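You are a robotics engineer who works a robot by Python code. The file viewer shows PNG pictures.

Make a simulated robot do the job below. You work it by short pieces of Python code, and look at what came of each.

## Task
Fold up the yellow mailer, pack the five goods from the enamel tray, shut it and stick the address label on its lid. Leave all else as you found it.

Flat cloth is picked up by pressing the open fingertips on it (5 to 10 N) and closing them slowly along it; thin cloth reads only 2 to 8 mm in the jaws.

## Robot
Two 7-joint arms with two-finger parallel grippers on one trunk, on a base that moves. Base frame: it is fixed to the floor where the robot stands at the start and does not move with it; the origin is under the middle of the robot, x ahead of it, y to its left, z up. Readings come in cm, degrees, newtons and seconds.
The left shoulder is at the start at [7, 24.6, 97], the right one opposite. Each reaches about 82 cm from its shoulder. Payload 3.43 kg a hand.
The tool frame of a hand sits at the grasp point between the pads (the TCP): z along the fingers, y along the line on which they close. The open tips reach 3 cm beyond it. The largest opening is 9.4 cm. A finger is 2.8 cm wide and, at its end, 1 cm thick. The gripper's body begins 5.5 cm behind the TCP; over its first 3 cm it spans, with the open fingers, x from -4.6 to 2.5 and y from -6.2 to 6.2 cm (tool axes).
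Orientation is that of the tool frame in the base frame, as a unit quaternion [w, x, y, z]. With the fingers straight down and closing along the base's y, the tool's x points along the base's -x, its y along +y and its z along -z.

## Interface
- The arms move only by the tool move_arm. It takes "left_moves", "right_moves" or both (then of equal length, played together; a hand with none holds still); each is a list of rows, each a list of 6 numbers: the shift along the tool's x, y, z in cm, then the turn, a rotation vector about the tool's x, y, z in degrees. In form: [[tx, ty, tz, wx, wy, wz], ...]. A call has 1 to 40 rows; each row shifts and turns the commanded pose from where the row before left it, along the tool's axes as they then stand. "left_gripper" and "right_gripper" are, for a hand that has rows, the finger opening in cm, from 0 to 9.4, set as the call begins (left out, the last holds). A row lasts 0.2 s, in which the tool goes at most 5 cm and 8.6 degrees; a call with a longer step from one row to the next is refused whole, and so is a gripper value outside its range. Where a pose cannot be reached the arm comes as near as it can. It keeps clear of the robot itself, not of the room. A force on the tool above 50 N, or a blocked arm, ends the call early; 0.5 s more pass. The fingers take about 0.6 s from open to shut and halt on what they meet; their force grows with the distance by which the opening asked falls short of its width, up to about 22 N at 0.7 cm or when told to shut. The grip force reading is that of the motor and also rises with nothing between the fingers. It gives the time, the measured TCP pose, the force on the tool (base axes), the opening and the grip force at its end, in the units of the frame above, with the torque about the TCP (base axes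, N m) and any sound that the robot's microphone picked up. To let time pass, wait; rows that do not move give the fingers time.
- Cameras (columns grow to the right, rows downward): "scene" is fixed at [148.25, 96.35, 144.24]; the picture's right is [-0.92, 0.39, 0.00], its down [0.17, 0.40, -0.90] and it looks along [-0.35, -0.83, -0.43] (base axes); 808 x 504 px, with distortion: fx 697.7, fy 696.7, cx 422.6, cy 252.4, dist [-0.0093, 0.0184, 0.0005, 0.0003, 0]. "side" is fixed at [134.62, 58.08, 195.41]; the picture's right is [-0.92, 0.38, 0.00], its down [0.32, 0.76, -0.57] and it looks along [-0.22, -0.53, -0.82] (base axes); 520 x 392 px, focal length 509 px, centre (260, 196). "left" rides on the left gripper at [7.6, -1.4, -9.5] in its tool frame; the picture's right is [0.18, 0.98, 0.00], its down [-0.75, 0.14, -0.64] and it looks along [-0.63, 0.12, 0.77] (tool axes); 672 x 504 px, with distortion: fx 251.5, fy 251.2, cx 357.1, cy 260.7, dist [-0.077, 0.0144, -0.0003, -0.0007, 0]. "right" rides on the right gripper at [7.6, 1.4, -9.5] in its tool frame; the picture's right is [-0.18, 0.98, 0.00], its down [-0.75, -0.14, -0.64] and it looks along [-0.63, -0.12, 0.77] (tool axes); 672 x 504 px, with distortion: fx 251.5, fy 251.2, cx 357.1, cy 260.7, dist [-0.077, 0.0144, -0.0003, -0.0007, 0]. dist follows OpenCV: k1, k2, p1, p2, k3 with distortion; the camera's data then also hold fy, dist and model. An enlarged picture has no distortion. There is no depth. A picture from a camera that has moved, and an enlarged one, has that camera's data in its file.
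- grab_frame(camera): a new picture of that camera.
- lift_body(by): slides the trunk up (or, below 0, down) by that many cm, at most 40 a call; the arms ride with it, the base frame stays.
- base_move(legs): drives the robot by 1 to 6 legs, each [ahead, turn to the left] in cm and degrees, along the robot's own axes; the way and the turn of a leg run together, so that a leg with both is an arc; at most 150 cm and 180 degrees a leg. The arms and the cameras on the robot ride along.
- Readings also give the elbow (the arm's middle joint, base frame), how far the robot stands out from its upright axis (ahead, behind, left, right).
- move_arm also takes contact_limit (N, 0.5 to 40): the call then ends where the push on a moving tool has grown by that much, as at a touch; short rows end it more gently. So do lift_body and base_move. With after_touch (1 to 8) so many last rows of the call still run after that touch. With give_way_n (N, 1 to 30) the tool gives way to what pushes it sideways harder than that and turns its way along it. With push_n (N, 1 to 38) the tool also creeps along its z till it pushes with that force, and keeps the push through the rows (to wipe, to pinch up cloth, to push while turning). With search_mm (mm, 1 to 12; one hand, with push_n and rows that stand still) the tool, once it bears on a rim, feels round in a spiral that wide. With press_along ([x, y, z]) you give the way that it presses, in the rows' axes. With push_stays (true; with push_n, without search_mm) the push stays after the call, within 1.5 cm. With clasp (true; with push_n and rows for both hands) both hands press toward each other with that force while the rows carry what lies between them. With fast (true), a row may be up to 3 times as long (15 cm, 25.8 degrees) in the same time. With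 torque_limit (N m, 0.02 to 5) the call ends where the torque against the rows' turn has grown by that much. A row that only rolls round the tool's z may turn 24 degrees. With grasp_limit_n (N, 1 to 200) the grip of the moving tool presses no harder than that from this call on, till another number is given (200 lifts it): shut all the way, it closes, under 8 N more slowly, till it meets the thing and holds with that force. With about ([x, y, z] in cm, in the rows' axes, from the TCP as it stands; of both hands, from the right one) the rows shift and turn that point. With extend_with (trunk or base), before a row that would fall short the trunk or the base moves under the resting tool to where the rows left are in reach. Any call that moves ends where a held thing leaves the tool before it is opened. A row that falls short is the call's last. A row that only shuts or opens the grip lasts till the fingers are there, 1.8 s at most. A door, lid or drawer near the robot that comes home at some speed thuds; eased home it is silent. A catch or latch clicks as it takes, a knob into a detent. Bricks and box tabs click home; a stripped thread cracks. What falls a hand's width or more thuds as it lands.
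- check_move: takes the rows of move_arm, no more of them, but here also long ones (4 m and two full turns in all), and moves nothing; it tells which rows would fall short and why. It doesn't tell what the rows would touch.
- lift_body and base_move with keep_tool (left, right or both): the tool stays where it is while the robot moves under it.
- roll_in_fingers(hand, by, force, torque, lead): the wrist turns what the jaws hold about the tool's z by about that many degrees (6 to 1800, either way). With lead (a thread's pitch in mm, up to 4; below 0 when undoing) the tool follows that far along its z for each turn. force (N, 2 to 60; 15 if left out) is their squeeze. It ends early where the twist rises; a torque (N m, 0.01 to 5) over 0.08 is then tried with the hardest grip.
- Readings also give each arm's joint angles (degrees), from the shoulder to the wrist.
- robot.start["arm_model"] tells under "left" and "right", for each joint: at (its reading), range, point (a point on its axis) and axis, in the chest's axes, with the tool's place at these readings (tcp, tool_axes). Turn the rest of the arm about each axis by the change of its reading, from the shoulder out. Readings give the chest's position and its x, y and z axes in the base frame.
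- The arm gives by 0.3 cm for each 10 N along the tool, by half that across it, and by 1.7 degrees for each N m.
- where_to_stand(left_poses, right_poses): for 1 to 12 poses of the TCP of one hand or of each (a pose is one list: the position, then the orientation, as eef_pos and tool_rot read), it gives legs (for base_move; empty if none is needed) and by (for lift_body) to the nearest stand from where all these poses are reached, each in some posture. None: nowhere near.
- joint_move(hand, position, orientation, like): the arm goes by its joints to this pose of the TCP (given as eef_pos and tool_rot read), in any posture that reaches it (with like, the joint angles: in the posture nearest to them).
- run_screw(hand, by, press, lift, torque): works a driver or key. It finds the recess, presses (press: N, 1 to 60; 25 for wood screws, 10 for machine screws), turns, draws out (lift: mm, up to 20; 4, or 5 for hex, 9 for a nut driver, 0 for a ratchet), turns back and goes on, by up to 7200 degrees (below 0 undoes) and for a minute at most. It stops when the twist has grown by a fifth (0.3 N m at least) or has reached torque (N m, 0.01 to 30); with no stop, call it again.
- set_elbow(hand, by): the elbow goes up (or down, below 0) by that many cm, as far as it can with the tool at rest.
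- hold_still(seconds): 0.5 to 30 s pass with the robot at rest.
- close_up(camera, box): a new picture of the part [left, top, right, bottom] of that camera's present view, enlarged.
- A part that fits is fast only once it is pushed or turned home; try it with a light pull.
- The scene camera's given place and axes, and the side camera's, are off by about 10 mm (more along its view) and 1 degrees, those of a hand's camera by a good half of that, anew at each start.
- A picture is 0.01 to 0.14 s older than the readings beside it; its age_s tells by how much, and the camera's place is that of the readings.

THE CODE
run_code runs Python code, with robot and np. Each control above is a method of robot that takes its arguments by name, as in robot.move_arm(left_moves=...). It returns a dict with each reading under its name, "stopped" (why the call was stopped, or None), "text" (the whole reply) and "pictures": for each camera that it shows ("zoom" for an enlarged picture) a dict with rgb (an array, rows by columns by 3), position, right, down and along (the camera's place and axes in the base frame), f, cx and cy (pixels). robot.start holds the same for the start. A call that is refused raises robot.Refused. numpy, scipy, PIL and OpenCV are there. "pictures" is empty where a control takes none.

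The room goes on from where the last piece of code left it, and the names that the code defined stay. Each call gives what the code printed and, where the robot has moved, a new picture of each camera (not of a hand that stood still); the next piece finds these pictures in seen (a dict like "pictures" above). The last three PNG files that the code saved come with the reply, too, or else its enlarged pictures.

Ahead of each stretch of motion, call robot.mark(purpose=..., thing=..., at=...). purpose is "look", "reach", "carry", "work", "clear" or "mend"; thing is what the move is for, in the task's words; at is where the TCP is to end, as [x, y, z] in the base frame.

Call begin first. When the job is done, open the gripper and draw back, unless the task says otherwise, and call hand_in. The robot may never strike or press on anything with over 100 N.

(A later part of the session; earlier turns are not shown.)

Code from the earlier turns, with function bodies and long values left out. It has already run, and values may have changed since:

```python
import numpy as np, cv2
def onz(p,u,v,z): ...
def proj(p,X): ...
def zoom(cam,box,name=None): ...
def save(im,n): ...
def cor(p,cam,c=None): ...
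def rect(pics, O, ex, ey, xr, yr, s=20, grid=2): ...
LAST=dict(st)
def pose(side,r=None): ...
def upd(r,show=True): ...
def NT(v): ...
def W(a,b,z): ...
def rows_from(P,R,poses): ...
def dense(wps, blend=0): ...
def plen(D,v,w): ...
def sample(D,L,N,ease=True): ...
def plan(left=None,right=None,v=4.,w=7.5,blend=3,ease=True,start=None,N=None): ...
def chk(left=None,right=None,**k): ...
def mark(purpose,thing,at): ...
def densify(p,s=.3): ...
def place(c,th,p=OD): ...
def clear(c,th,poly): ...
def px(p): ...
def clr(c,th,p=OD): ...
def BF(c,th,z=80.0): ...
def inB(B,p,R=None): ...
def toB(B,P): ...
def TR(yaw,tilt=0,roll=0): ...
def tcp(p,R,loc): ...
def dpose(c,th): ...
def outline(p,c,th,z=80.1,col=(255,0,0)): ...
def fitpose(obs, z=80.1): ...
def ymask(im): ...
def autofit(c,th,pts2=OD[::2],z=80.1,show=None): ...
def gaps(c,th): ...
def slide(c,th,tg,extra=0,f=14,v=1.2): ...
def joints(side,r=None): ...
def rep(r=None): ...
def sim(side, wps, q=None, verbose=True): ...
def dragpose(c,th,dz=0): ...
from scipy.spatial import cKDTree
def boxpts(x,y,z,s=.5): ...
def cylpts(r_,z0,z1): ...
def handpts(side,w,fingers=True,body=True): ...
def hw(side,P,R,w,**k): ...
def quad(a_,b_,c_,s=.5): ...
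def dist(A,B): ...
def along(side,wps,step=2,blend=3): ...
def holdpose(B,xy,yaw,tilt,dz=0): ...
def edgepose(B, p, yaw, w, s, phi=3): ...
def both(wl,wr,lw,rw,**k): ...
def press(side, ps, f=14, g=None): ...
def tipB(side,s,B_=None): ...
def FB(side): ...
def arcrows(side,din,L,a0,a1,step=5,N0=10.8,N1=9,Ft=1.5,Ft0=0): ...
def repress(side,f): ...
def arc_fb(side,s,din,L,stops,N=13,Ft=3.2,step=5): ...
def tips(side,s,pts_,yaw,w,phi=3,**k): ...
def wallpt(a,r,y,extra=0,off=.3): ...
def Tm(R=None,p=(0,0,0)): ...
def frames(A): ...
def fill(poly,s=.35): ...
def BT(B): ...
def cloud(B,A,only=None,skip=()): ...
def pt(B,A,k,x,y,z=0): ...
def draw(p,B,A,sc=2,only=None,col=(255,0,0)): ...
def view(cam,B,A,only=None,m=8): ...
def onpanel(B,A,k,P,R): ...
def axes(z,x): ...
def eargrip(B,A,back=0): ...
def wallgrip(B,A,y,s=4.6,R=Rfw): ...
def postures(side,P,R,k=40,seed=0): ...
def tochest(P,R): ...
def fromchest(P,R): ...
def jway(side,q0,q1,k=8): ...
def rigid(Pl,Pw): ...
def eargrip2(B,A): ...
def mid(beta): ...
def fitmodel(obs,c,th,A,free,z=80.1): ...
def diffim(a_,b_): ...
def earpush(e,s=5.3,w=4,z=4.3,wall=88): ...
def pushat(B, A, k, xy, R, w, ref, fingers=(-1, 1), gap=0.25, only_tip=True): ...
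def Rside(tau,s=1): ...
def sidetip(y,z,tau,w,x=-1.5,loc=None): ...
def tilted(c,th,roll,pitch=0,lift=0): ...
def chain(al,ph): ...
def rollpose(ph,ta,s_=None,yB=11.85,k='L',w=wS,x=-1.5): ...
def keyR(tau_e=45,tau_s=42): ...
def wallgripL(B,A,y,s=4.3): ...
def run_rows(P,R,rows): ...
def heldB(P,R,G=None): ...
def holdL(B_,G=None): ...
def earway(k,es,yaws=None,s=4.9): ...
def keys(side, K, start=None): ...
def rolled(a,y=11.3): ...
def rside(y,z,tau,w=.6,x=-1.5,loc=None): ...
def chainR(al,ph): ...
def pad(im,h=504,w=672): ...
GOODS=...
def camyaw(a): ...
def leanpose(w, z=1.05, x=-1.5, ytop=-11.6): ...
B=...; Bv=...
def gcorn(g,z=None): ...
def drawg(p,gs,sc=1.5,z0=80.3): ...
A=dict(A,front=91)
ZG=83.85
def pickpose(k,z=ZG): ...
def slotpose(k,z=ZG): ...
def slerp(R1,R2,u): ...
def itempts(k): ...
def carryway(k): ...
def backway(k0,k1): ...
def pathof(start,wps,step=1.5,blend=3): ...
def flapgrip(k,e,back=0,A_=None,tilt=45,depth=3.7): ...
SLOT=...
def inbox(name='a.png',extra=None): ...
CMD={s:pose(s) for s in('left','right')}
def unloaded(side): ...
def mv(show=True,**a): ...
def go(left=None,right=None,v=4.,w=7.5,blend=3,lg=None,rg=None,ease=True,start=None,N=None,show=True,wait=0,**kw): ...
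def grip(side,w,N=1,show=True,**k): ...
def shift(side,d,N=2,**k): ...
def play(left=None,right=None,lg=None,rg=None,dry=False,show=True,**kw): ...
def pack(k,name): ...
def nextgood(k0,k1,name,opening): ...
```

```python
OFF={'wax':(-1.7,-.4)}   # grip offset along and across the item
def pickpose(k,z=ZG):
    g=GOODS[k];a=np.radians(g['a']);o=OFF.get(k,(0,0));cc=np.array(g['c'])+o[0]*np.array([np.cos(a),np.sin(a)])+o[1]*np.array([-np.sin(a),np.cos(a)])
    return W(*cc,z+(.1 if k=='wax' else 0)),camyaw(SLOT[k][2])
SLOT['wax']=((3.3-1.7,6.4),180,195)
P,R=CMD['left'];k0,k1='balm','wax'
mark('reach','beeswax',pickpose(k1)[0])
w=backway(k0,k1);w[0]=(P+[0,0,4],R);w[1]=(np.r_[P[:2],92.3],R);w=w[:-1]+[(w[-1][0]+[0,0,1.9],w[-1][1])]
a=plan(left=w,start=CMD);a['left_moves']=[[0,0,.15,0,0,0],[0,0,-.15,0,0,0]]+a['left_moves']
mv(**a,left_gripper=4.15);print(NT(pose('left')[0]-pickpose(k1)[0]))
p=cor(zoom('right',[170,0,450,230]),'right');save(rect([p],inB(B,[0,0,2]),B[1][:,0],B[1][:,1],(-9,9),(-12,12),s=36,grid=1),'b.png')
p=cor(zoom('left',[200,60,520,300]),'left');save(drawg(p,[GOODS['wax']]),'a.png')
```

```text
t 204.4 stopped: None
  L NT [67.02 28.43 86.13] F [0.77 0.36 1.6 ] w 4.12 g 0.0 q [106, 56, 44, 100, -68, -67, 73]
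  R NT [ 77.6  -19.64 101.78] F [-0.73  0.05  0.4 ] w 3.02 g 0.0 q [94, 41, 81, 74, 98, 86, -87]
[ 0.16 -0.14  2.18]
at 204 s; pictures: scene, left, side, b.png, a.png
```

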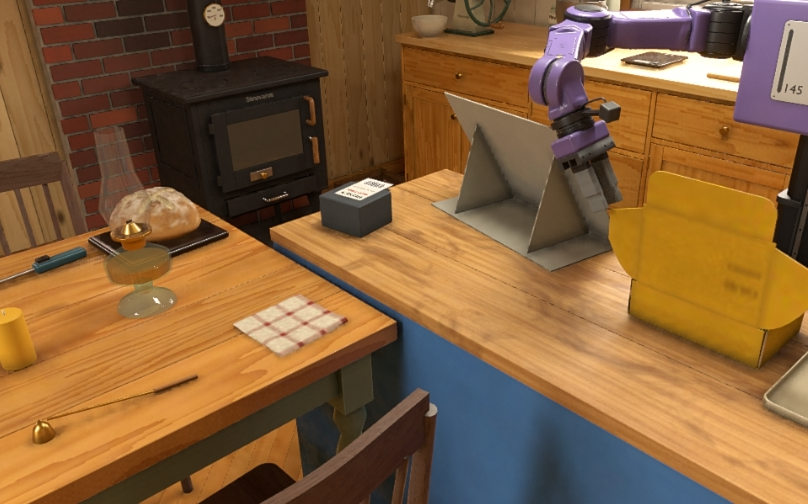

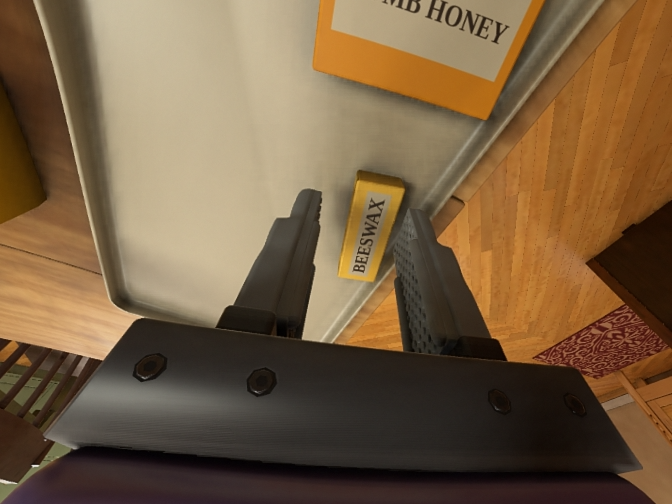

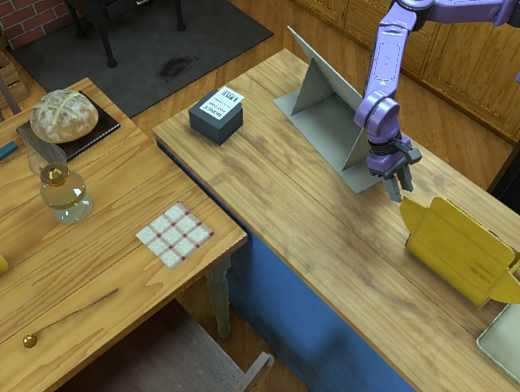

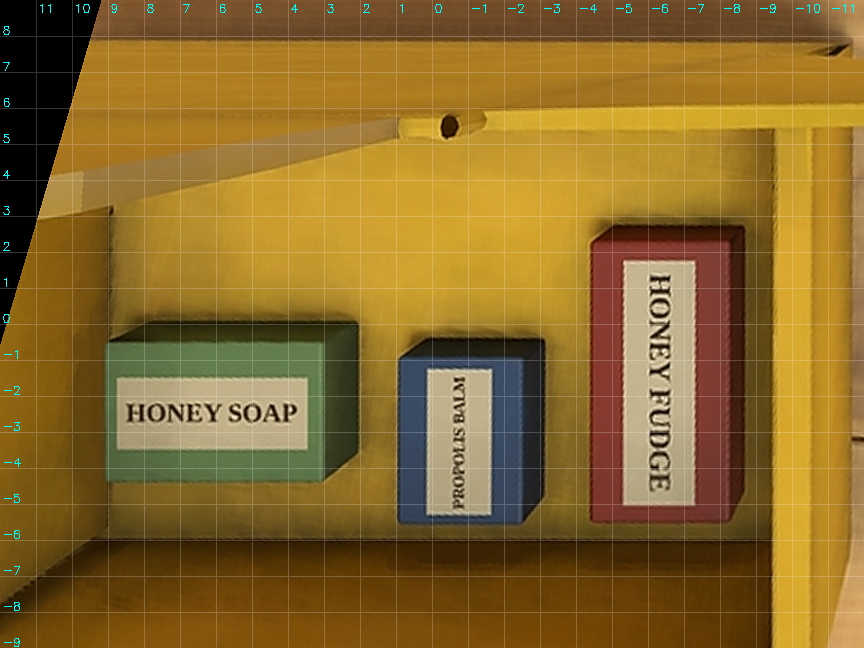

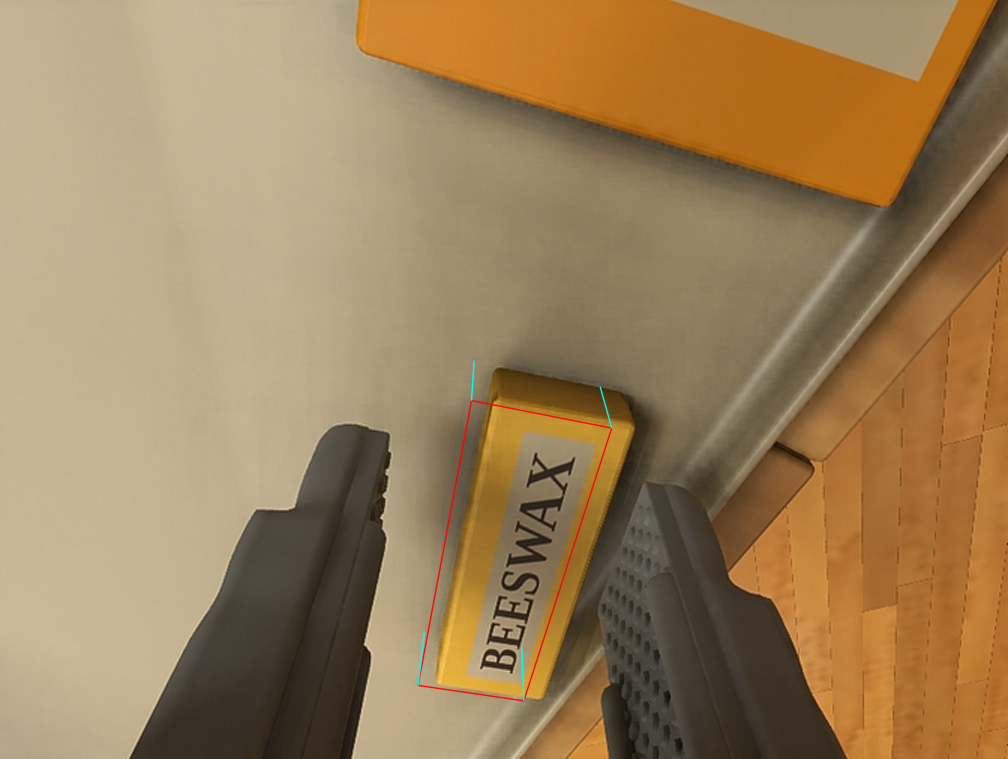

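```python
P,R=pose('left');w_=LAST['left_gripper_width']
im=cv2.resize(p['rgb'],None,fx=1.5,fy=1.5,interpolation=cv2.INTER_CUBIC)
for s in(-1,1):
    for dz in(0,2.2,3.9):
        q=np.array([[x,s*w_/2,3+dz] for x in(-1.4,1.4)])@R.T+P;uv=(proj(p,q)+.5)*1.5-.5
        cv2.polylines(im,[np.round(uv*16).astype(np.int32)],False,(255,0,0) if dz==0 else (0,255,0),1,cv2.LINE_AA,4)
save(im,'a.png')
for u,v in[(492,402),(634,424),(543,699),(438,684)]:
    X=onz(p,(u+.5)/1.5-.5,(v+.5)/1.5-.5,82.2);print(NT(X).round(2),(R.T@(X-P)).round(2))
for u,v in[(1008,145),(777,440),(530,758)]:
    X=onz(p,(u+.5)/1.5-.5,(v+.5)/1.5-.5,81.6);print('rim',NT(X).round(2),(R.T@(X-P)).round(2))
for u,v in[(870,225),(680,475)]:
    X=onz(p,(u+.5)/1.5-.5,(v+.5)/1.5-.5,80.4);print('floor',NT(X).round(2),(R.T@(X-P)).round(2))
print(NT(p['position']),NT(cor(seen['left'],'left')['position']),NT(P+R@[7.6,-1.4,-9.5]))
```

```text
[65.26 27.64 82.2 ] [ 1.91 -0.35  3.92]
[64.51 30.03 82.2 ] [2.02 2.17 3.94]
[71.16 31.89 82.2 ] [-4.89  2.24  3.96]
[71.82 29.49 82.2 ] [-4.9  -0.25  3.94]
rim [58.67 32.76 81.6 ] [6.95 6.31 4.56]
rim [63.77 32.81 81.6 ] [2.01 5.04 4.56]
rim [73.77 32.97 81.6 ] [-7.68  2.6   4.57]
floor [60.31 32.32 80.4 ] [5.48 5.45 5.76]
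floor [65.59 32.2  80.4 ] [0.41 3.97 5.76]
[60.7  25.44 94.43] [60.7  25.44 94.43] [60.04 25.04 95.6 ]
at 204 s; pictures: a.png
```

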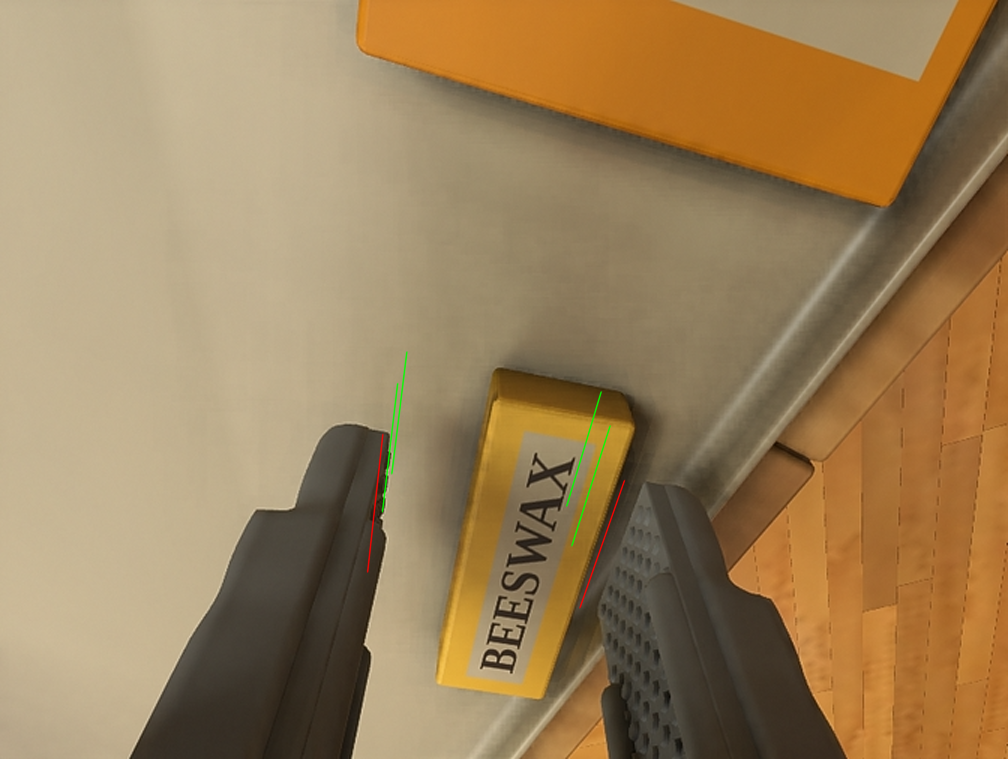

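```python
P,R=CMD['left'];Pt=P+R@[0,.62,0];
go(left=[(Pt+[0,0,-.3],R),(np.r_[Pt[:2],83.95],R)],lg=3.5,N=3,blend=.5)
SLOT['wax']=((3.45-1.5,6.4),180,195)
if abs(LAST['left_ft_force'][2])<3:
    pack('wax','beeswax')
    p=cor(zoom('right',[170,0,450,230]),'right');save(rect([p],inB(B,[0,0,2]),B[1][:,0],B[1][:,1],(-9,9),(-12,12),s=36,grid=1),'b.png')
```

```text
t 206.2 stopped: None
  L NT [66.84 28.89 83.92] F [ 0.38 -0.14 -0.5 ] w 3.5 g 0.0 q [104, 54, 42, 98, -69, -63, 71]
  R NT [ 77.6  -19.64 101.76] F [-0.68 -0.71 -0.2 ] w 3.02 g 0.2 q [94, 41, 81, 74, 98, 86, -87]
wax width 2.54 grip 10.8 z 83.92917500000001
t 209.7 stopped: None
  L NT [70.55  4.62 83.72] F [ 0.09 -0.35  0.6 ] w 2.53 g 10.6 q [96, 17, 53, 83, -61, -65, 78]
  R NT [ 77.61 -19.64 101.78] F [1.26 0.82 0.2 ] w 3.02 g 0.0 q [94, 41, 81, 74, 98, 86, -87]
at [1.97 6.18 3.47] aim [1.95 6.4  3.56]
at 210 s; pictures: scene, left, side, b.png
```

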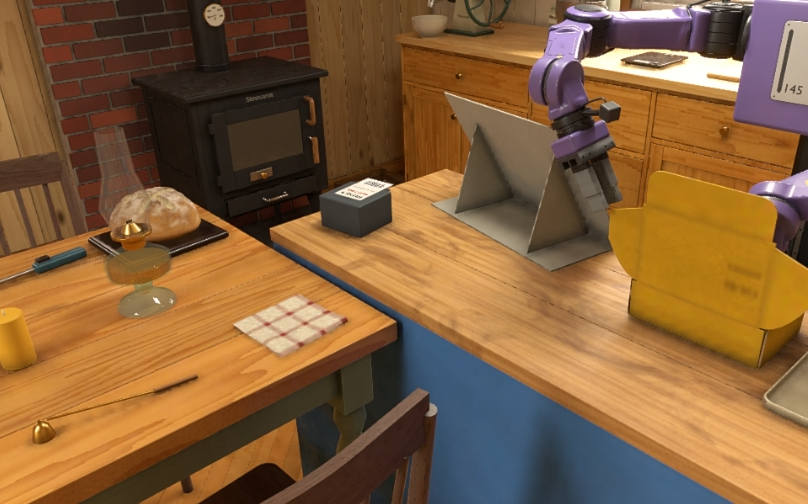

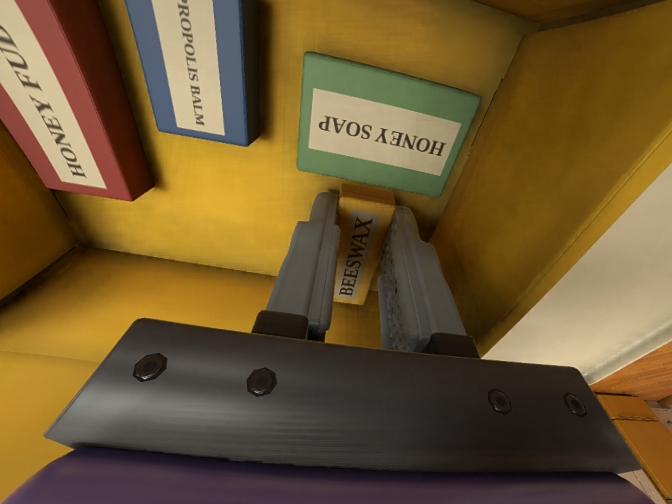

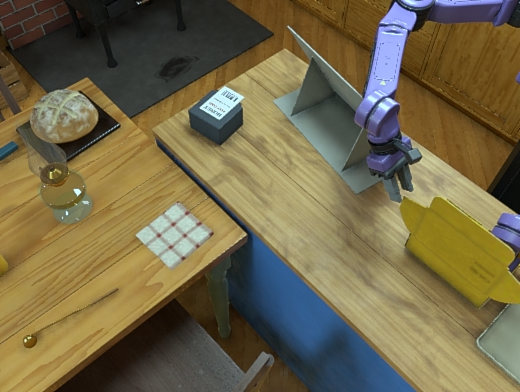

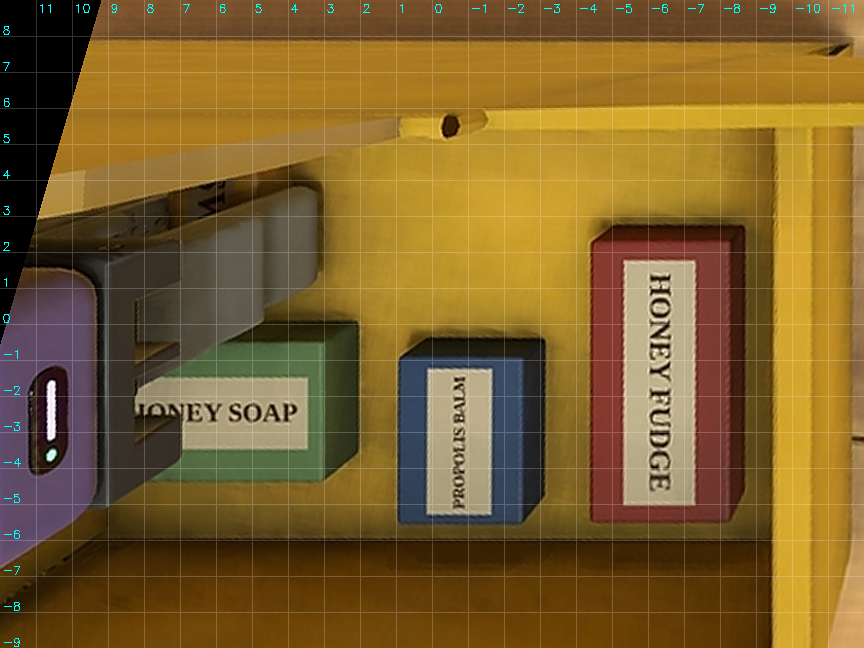

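```python
OFF['comb']=(.7,0);GOODS['comb']['c']=(58.4,26.95);SLOT['comb']=((2.35,.1),180,102.7)
k0,k1='wax','comb';P,R=CMD['left'];P1,R1=pickpose(k1)
mark('reach','comb honey',P1)
go(left=[(P+[0,0,4],R),(np.r_[P[:2],91.8]+.03*(P1-P),R)],lg=3.3,wait=1,ease=False,N=3,show=False)
go(left=[(W(64,17,92.3),slerp(R,R1,.6)),(P1+[0,0,6],R1),(P1+[0,0,2.4],R1)],lg=7.0)
p=cor(zoom('right',[170,0,450,230]),'right');save(rect([p],inB(B,[0,0,2]),B[1][:,0],B[1][:,1],(-9,9),(-12,12),s=36,grid=1),'b.png')
p=cor(zoom('left',[200,60,520,300]),'left');save(drawg(p,[GOODS['comb']]),'a.png')
```

```text
t 214.3 stopped: None
  L NT [58.22 27.85 86.39] F [-0.1  -0.28 -0.6 ] w 7.04 g 0.1 q [106, 72, 45, 120, -80, -73, -8]
  R NT [ 77.63 -19.66 101.74] F [-0.03 -0.09 -0.1 ] w 3.02 g 0.1 q [93, 41, 81, 74, 98, 86, -87]
at 214 s; pictures: scene, left, side, b.png, a.png
```

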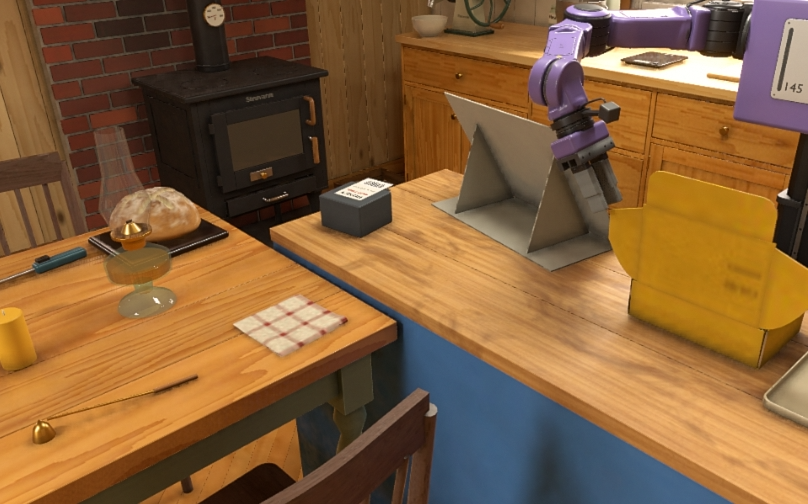

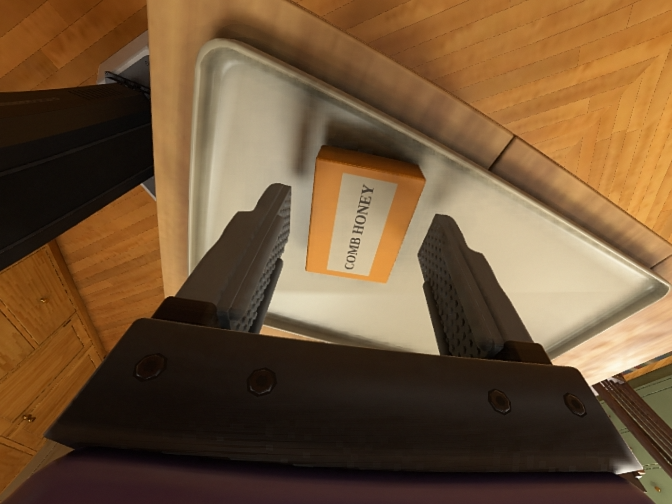

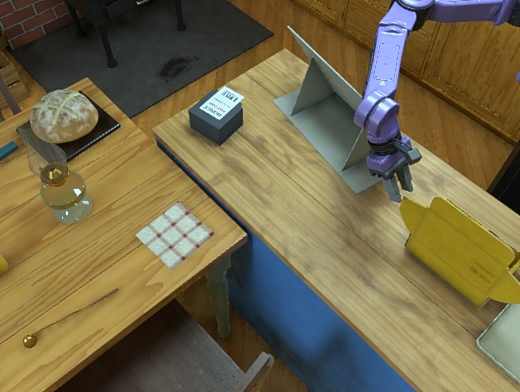

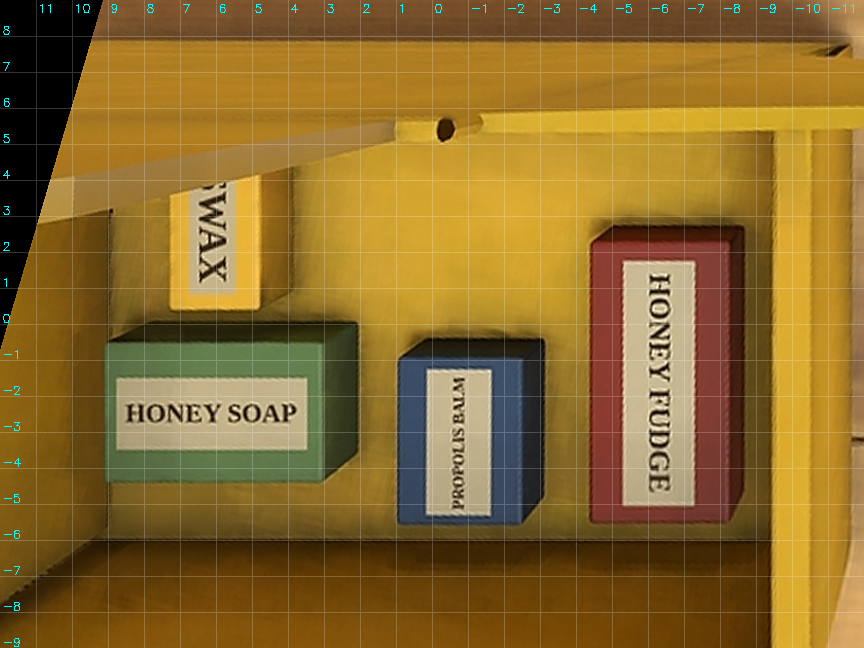

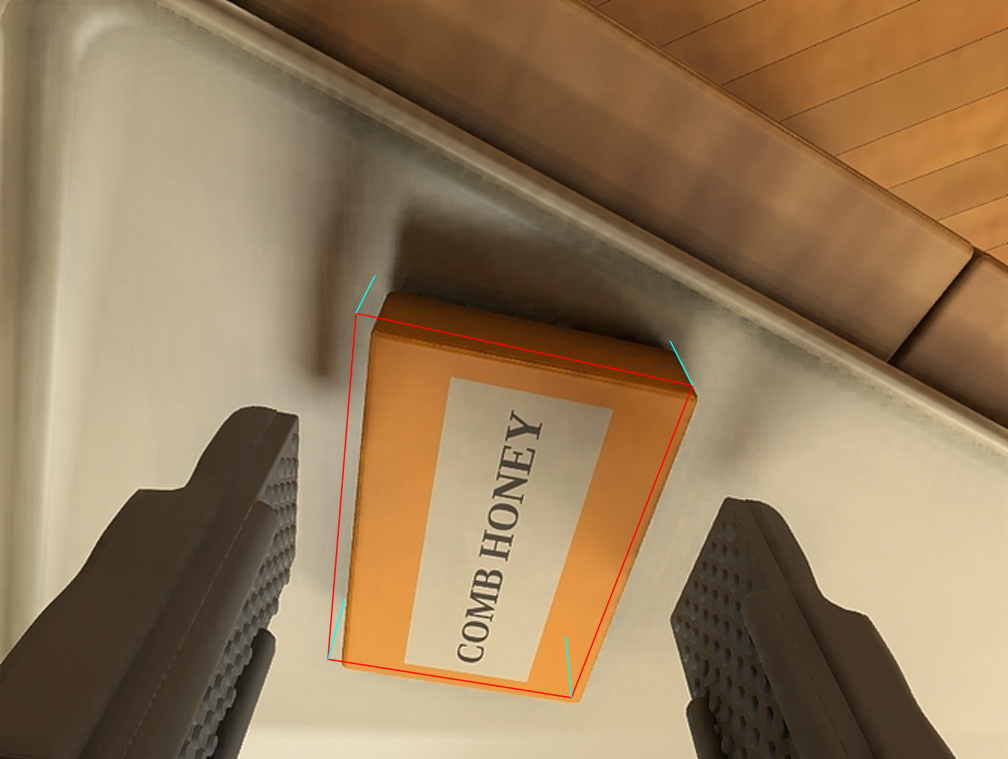

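```python
P,R=CMD['left'];Pt=P+R@[-.25,0,0]
go(left=[(np.r_[Pt[:2],83.9],R)],N=2,show=False)
SLOT['comb']=((2.3,.2),180,102.7)
pack('comb','comb honey')
p=cor(zoom('right',[170,0,450,230]),'right');save(rect([p],inB(B,[0,0,2]),B[1][:,0],B[1][:,1],(-9,9),(-12,12),s=36,grid=1),'b.png')
```

```text
comb width 5.48 grip 10.9 z 83.86255000000001
t 220.3 stopped: None
  L NT [70.79 -1.28 83.71] F [-0.64  0.87 -1.  ] w 5.48 g 10.1 q [92, 7, 55, 73, -58, -68, 80]
  R NT [ 77.61 -19.62 101.74] F [ 0.19  1.1  -0.5 ] w 3.02 g 0.0 q [93, 41, 81, 74, 98, 86, -88]
at [2.23 0.29 3.46] aim [2.3  0.2  3.49]
at 220 s; pictures: scene, left, side, b.png
```

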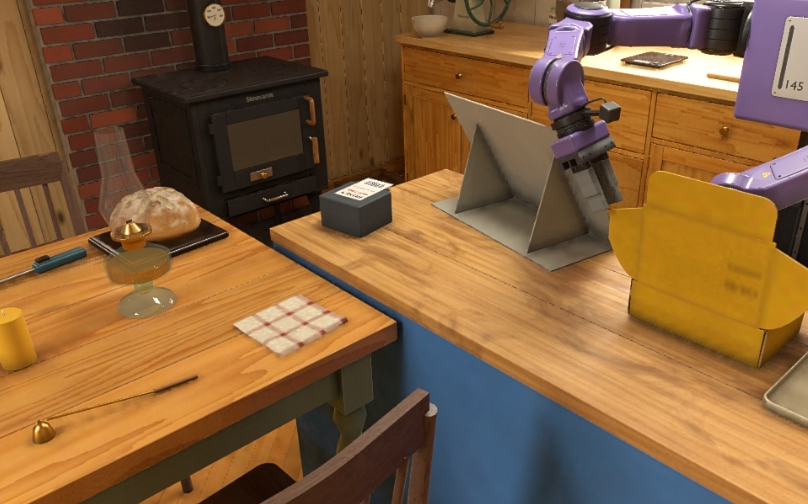

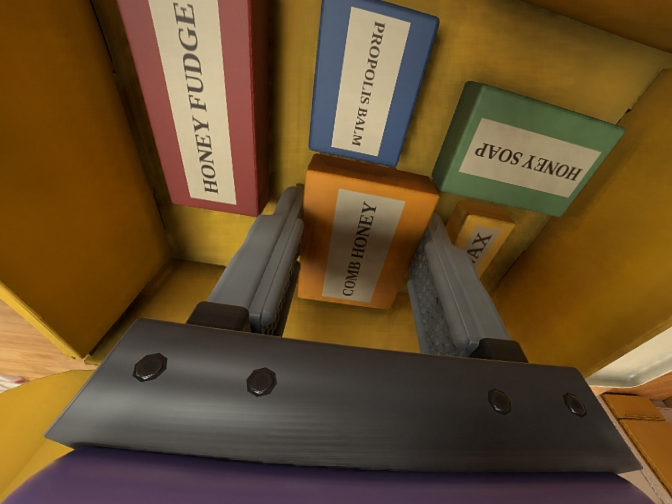

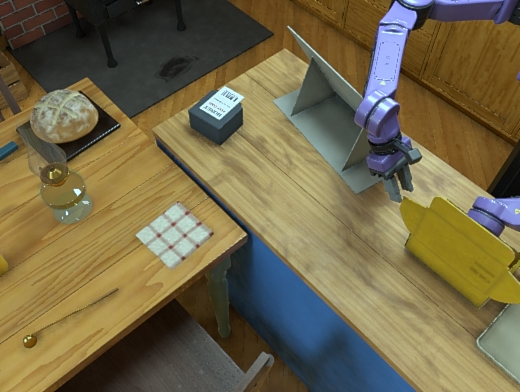

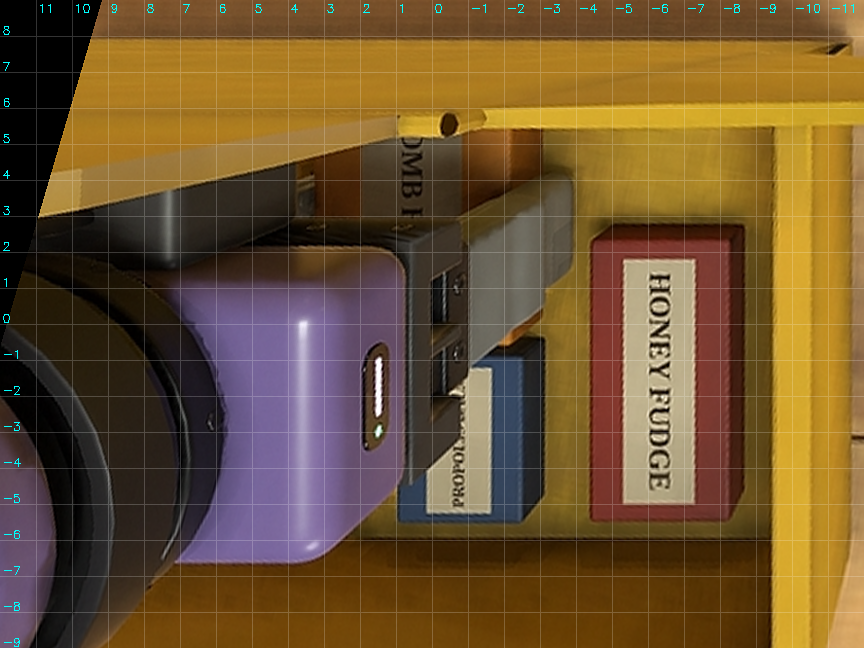

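```python
def flapgrip(k,e,back=0,A_=None,tilt=30,depth=3.7):
    s=1 if k=='dL' else -1;A_=dict(A if A_ is None else A_,**{k:e});ta=np.radians(tilt)
    z=np.array([-np.cos(ta),-s*np.sin(ta),0]);R=axes(z,np.array([np.sin(ta),-s*np.cos(ta),0])*(-1 if k=='dL' else 1))
    return onpanel(B,A_,k,np.array([11.8,s*5.6,-.11])+z*(depth-3-back),R)
def tuckgrip(tau,y=0,back=0,A_=None,cam=1,s=4.4,lean=0):
    A_=dict(A if A_ is None else A_,tuck=tau);l_=np.radians(lean);z=np.array([-np.cos(l_),np.sin(l_),0])
    return onpanel(B,A_,'tuck',np.array([s,y,-.11])-z*back,axes(z,[0,cam,0]))
P,R=CMD['left'];preL=flapgrip('dL',0,back=4.4)
wl=[(P+[0,0,4],R),(P+B[1]@[-.8,1,8.5],R),(inB(B,[0,11,18]),slerp(R,preL[1],.4)),(inB(B,[4,17,24]),slerp(R,preL[1],.8)),preL]
clB=cKDTree(cloud(B,A,skip=['base']))
print([round(dist(hw('left',p,r_,6.15),clB),1) for p,r_ in along('left',wl)])
print('L');ql=sim('left',wl+[flapgrip('dL',e) for e in(0,45,90,135,88)]+[flapgrip('dL',88,back=5)])
print('R');qr=sim('right',[flapgrip('dR',e) for e in(0,45,90,135,88)]+[flapgrip('dR',88,back=5)])
for cam in(1,-1):
    print('tuck cam',cam);sim('right',[tuckgrip(0,-2,6,cam=cam)]+[tuckgrip(t_,-2,cam=cam) for t_ in(0,35,70,105)],qr[-1])
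```

```text
[1.5, 1.7, 2.1, 2.5, 2.9, 3.2, 3.5, 3.9, 4.3, 4.7, 4.4, 3.6, 2.9, 2.3, 1.7, 1.7, 1.8, 1.4, 1.7, 3.1]
L
  sim l [97, 9, 56, 78, -55, -71, 82] err 0.0 elbow [ 55.  23. 123.] wrist [ 71.  -1. 107.]
  sim l [103, 13, 58, 85, -52, -74, 84] err 0.0 elbow [ 54.  25. 126.] wrist [ 70.  -0. 111.]
  sim l [106, 44, 64, 106, -60, -71, 42] err 0.0 elbow [ 48.  39. 126.] wrist [ 67.  13. 117.]
  sim l [101, 54, 77, 95, -41, -82, -11] err 0.0 elbow [ 45.  43. 124.] wrist [ 72.  23. 121.]
  sim l [92, 45, 83, 74, -32, -89, -39] err 0.0 elbow [ 48.  39. 121.] wrist [ 79.  26. 119.]
  sim l [89, 42, 82, 75, -36, -83, -41] err 0.0 elbow [ 49.  39. 120.] wrist [ 79.  23. 115.]
  sim l [102, 52, 68, 105, -72, -56, 21] err 0.0 elbow [ 45.  43. 124.] wrist [ 68.  19. 116.]
  sim l [110, 37, 59, 111, -89, -71, 100] err 0.0 elbow [ 49.  37. 128.] wrist [ 64.   9. 116.]
  sim l [112, 12, 55, 90, -64, -91, 146] err 0.0 elbow [ 53.  25. 130.] wrist [ 68.  -2. 116.]
  sim l [110, 38, 60, 111, -89, -70, 97] err 0.0 elbow [ 49.  37. 128.] wrist [ 64.   9. 116.]
  sim l [116, 41, 61, 117, -83, -75, 98] err 0.0 elbow [ 47.  38. 130.] wrist [ 62.   9. 120.]
R
  sim r [89, 39, 81, 75, 98, 80, -83] err 0.0 elbow [ 50. -44. 120.] wrist [ 78. -27. 115.]
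  sim r [95, 48, 76, 104, 71, 60, -3] err 0.0 elbow [ 47. -48. 122.] wrist [ 68. -22. 116.]
  sim r [99, 34, 72, 108, 43, 82, 57] err 0.0 elbow [ 51. -42. 124.] wrist [ 64. -12. 116.]
  sim r [98, 11, 71, 85, 42, 108, 84] err 0.0 elbow [ 54. -31. 124.] wrist [ 68.  -1. 116.]
  sim r [99, 35, 72, 109, 43, 81, 55] err 0.0 elbow [ 51. -42. 124.] wrist [ 64. -12. 116.]
  sim r [104, 38, 74, 114, 46, 86, 54] err 0.0 elbow [ 50. -43. 126.] wrist [ 61. -13. 120.]
tuck cam 1
  sim r [110, -2, 69, 44, 84, 114, -85] err 0.0 elbow [ 53. -24. 130.] wrist [ 80.  -4. 131.]
  sim r [104, 1, 70, 50, 83, 106, -78] err 0.0 elbow [ 54. -26. 127.] wrist [ 79.  -4. 125.]
  sim r [111, 16, 68, 95, 56, 79, -29] err 0.0 elbow [ 53. -33. 130.] wrist [ 66.  -4. 122.]
  sim r [115, 9, 52, 111, 8, 89, 9] err 0.0 elbow [ 53. -30. 131.] wrist [ 56.  -3. 111.]
  sim r [110, -18, 28, 101, -23, 125, 23] err 0.0 elbow [ 52. -18. 128.] wrist [55. -3. 97.]
tuck cam -1
  sim r [103, -1, 85, 44, 64, 122, 93] err 0.0 elbow [ 54. -25. 127.] wrist [ 80.  -4. 131.]
  sim r [97, 2, 86, 50, 62, 115, 100] err 0.0 elbow [ 55. -26. 124.] wrist [ 79.  -4. 125.]
  sim r [96, 20, 85, 95, 36, 95, 140] err 0.0 elbow [ 54. -35. 124.] wrist [ 66.  -4. 122.]
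  sim r [98, 19, 67, 111, -8, 99, 170] err 0.0 elbow [ 54. -35. 123.] wrist [ 56.  -3. 111.]
  sim r [87, 9, 53, 101, -62, 127, 170] err 0.0 elbow [ 54. -30. 117.] wrist [55. -3. 97.]
at 220 s; pictures: none, as the robot has not moved
```

```python
P,R=CMD['left'];preL=flapgrip('dL',0,back=4.2)
wl=[(P+[0,0,4],R),(P+B[1]@[-1.2,1,8.5],R),(inB(B,[-.5,11,18]),slerp(R,preL[1],.4)),(inB(B,[4,17,24]),slerp(R,preL[1],.8)),preL]
print([round(dist(hw('left',p,r_,6.15),clB),1) for p,r_ in along('left',wl)])
mark('reach','mailer left dust flap',preL[0])
go(left=wl,lg=6.15,wait=1,grasp_limit_n=200)
pl=cor(robot.grab_frame(camera='left')['pictures']['left'],'left');pr=cor(robot.grab_frame(camera='right')['pictures']['right'],'right')
save(np.vstack([draw(pl,Bv,A,sc=1.5,only=['dL','lid','tuck','s1L']),draw(pr,Bv,A,sc=1.5,only=['dR','lid','tuck','s1R'])]),'c.png')
p=cor(zoom('right',[170,0,450,230]),'right');save(rect([p],inB(B,[0,0,2]),B[1][:,0],B[1][:,1],(-9,9),(-12,12),s=36,grid=1),'b.png')
v1=view('side',Bv,A,m=10);save(draw(v1,Bv,A,sc=2),'a.png')
```

```text
[1.5, 1.8, 2.2, 2.8, 3.3, 3.6, 4.0, 4.3, 4.7, 5.1, 4.9, 4.0, 3.2, 2.6, 1.9, 1.7, 1.8, 1.4, 1.7, 3.1]
t 224.6 stopped: None
  L NT [ 77.65  15.93 102.09] F [0.56 0.65 0.2 ] w 6.16 g 0.1 q [91, 44, 85, 74, -33, -90, -38]
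  R NT [ 77.61 -19.61 101.75] F [-0.63  0.02 -0.2 ] w 3.02 g 0.0 q [93, 41, 81, 74, 98, 85, -87]
at 225 s; pictures: scene, left, side, c.png, b.png, a.png
```

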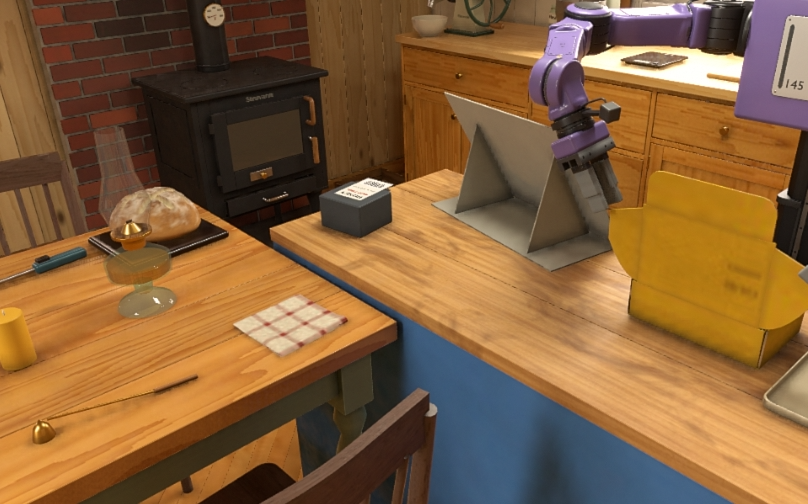

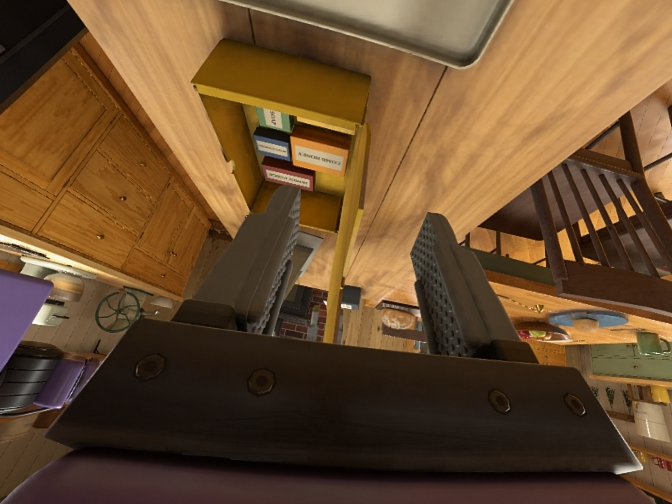

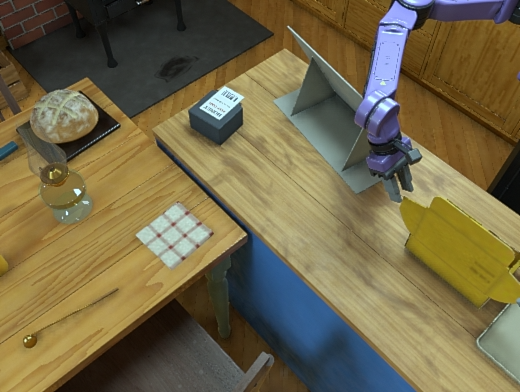

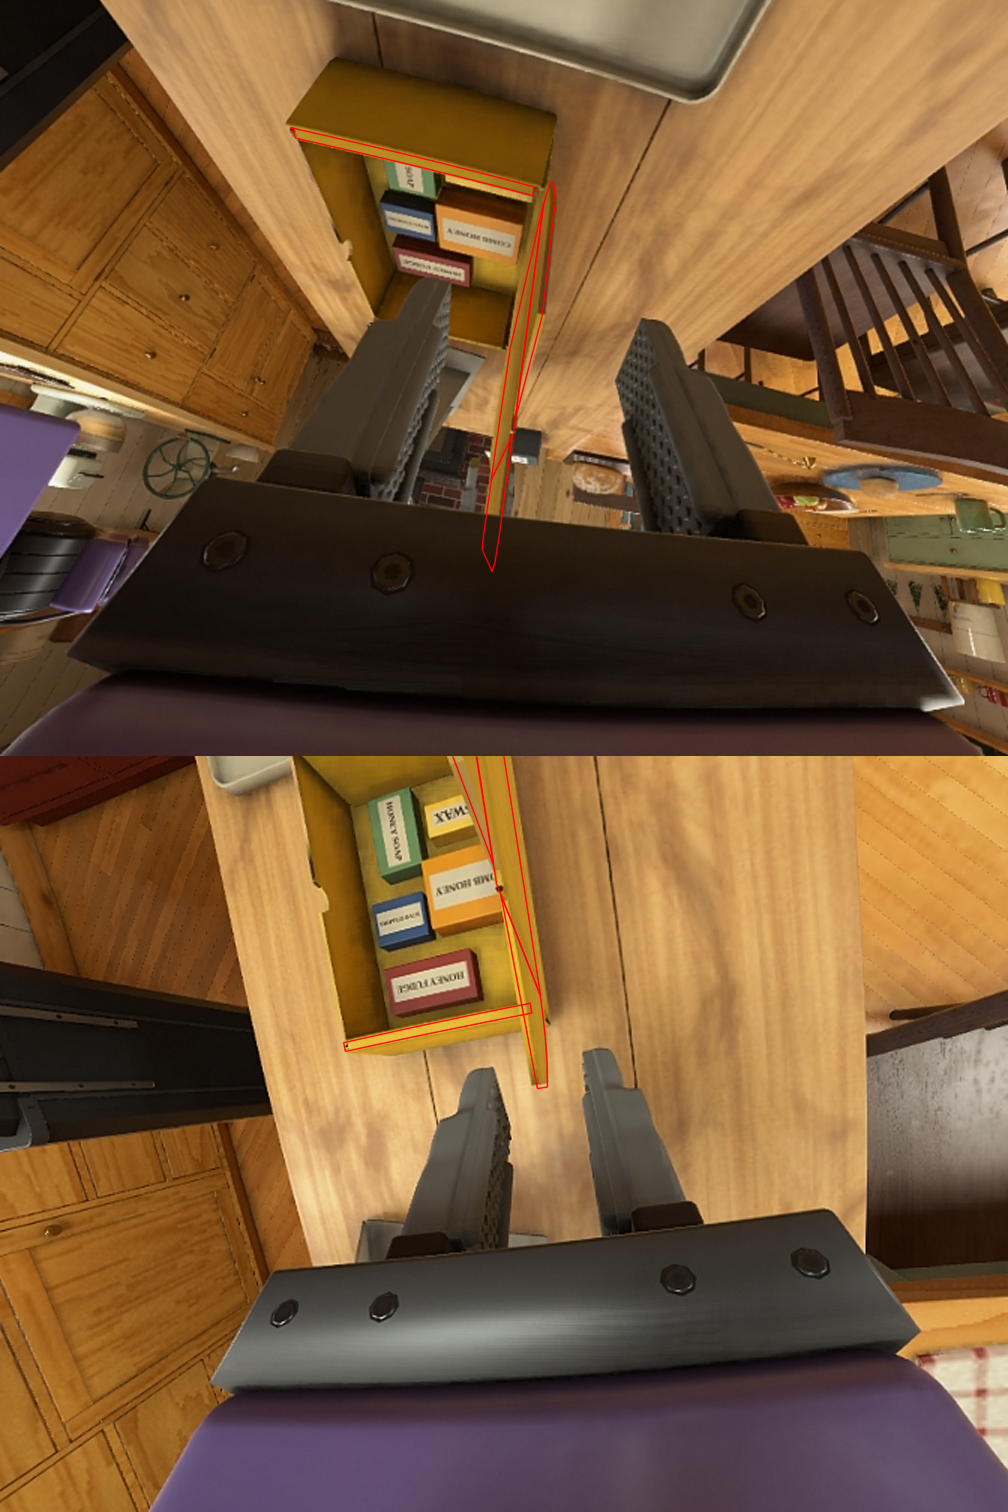

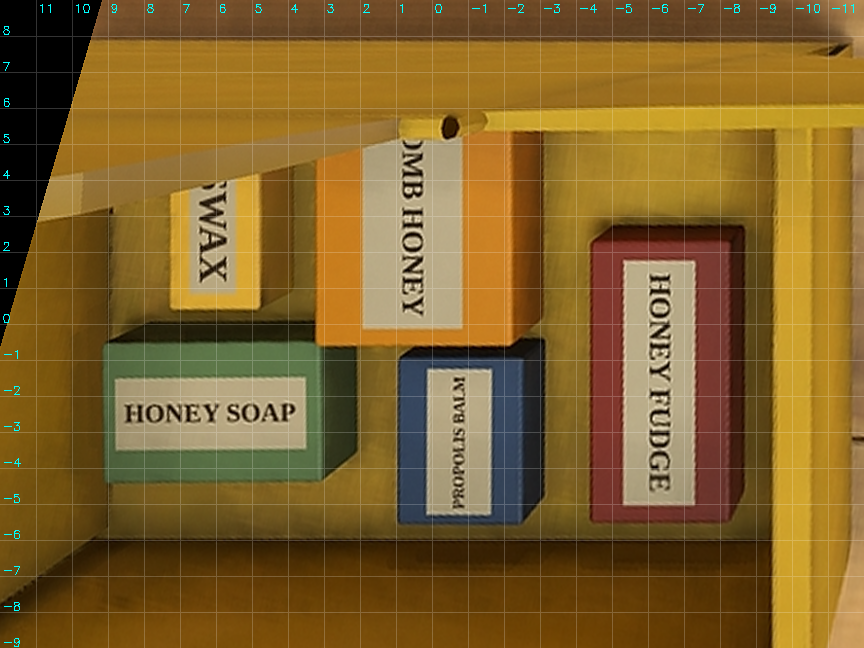

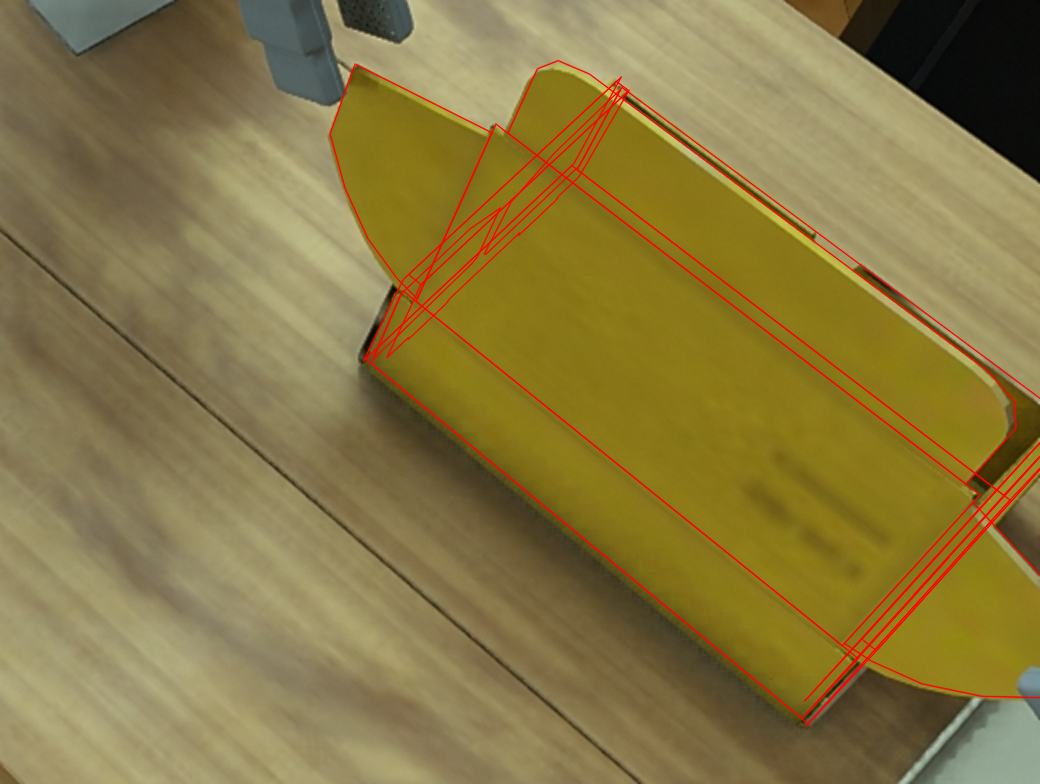

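```python
A=dict(A,lid=1.2)
def flapgrip(k,e,back=0,A_=None,tilt=30,depth=3.9):
    s=1 if k=='dL' else -1;A_=dict(A if A_ is None else A_,**{k:e});ta=np.radians(tilt)
    z=np.array([-np.cos(ta),-s*np.sin(ta),0]);R=axes(z,np.array([np.sin(ta),-s*np.cos(ta),0])*(-1 if k=='dL' else 1))
    return onpanel(B,A_,k,np.array([11.8,s*5.5,0])+z*(depth-3-back),R)
go(left=[flapgrip('dL',0)],right=[flapgrip('dR',0)],lg=2.4,rg=2.4,N=3,show=False)
mv(left_moves=[[0]*6],right_moves=[[0]*6],left_gripper=0,right_gripper=.85)
wl=[flapgrip('dL',e) for e in np.arange(7.5,133,7.5)]+[flapgrip('dL',133)]
HR=cKDTree(hw('right',*pose('right'),.8));print(min(dist(hw('left',p,r_,.7),HR) for p,r_ in wl),min(dist(hw('left',p,r_,.7),cloud(B,A,only=['lid','tuck'])) for p,r_ in wl))
if LAST['left_gripper_width']<1.2:
    mark('work','mailer left dust flap',wl[-1][0])
    go(left=wl,blend=.1,w=7.5)
    print(LAST['left_wrist_torque'])
    pl=cor(robot.grab_frame(camera='left')['pictures']['left'],'left');pr=cor(robot.grab_frame(camera='right')['pictures']['right'],'right');A_=dict(A,dL=133)
    save(np.vstack([draw(pl,Bv,A_,sc=1.5,only=['dL','lid','tuck','s1L','base']),draw(pr,Bv,A_,sc=1.5,only=['dR','dL','lid','tuck','s1R'])]),'c.png')
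    v1=view('side',Bv,A,m=10);save(draw(v1,Bv,A_,sc=2),'a.png')
```

```text
t 226.6 stopped: None
  L NT [77.12 13.69 98.22] F [-0.44 -0.05  0.9 ] w 0.64 g 22.1 q [88, 43, 83, 76, -38, -82, -40]
  R NT [ 77.11 -17.06  98.61] F [ 0.55  0.33 -0.3 ] w 0.88 g 0.4 q [89, 39, 81, 76, 97, 79, -82]
  ! left_mean force: [-0.02, 0.0, 0.2]
  ! right_mean force: [-0.26, 0.01, 0.4]
11.709564976775761 0.9049865596262797
t 230.9 stopped: None
  L NT [73.49  5.19 98.68] F [-0.9   0.75 -1.4 ] w 0.64 g 21.8 q [112, 13, 56, 92, -66, -90, 145]
  R NT [ 77.14 -17.05  98.52] F [ 1.11 -1.04  0.5 ] w 0.88 g 0.0 q [90, 39, 81, 76, 97, 79, -82]
[0.12, 0.09, -0.12]
at 231 s; pictures: scene, right, left, side, c.png, a.png
```

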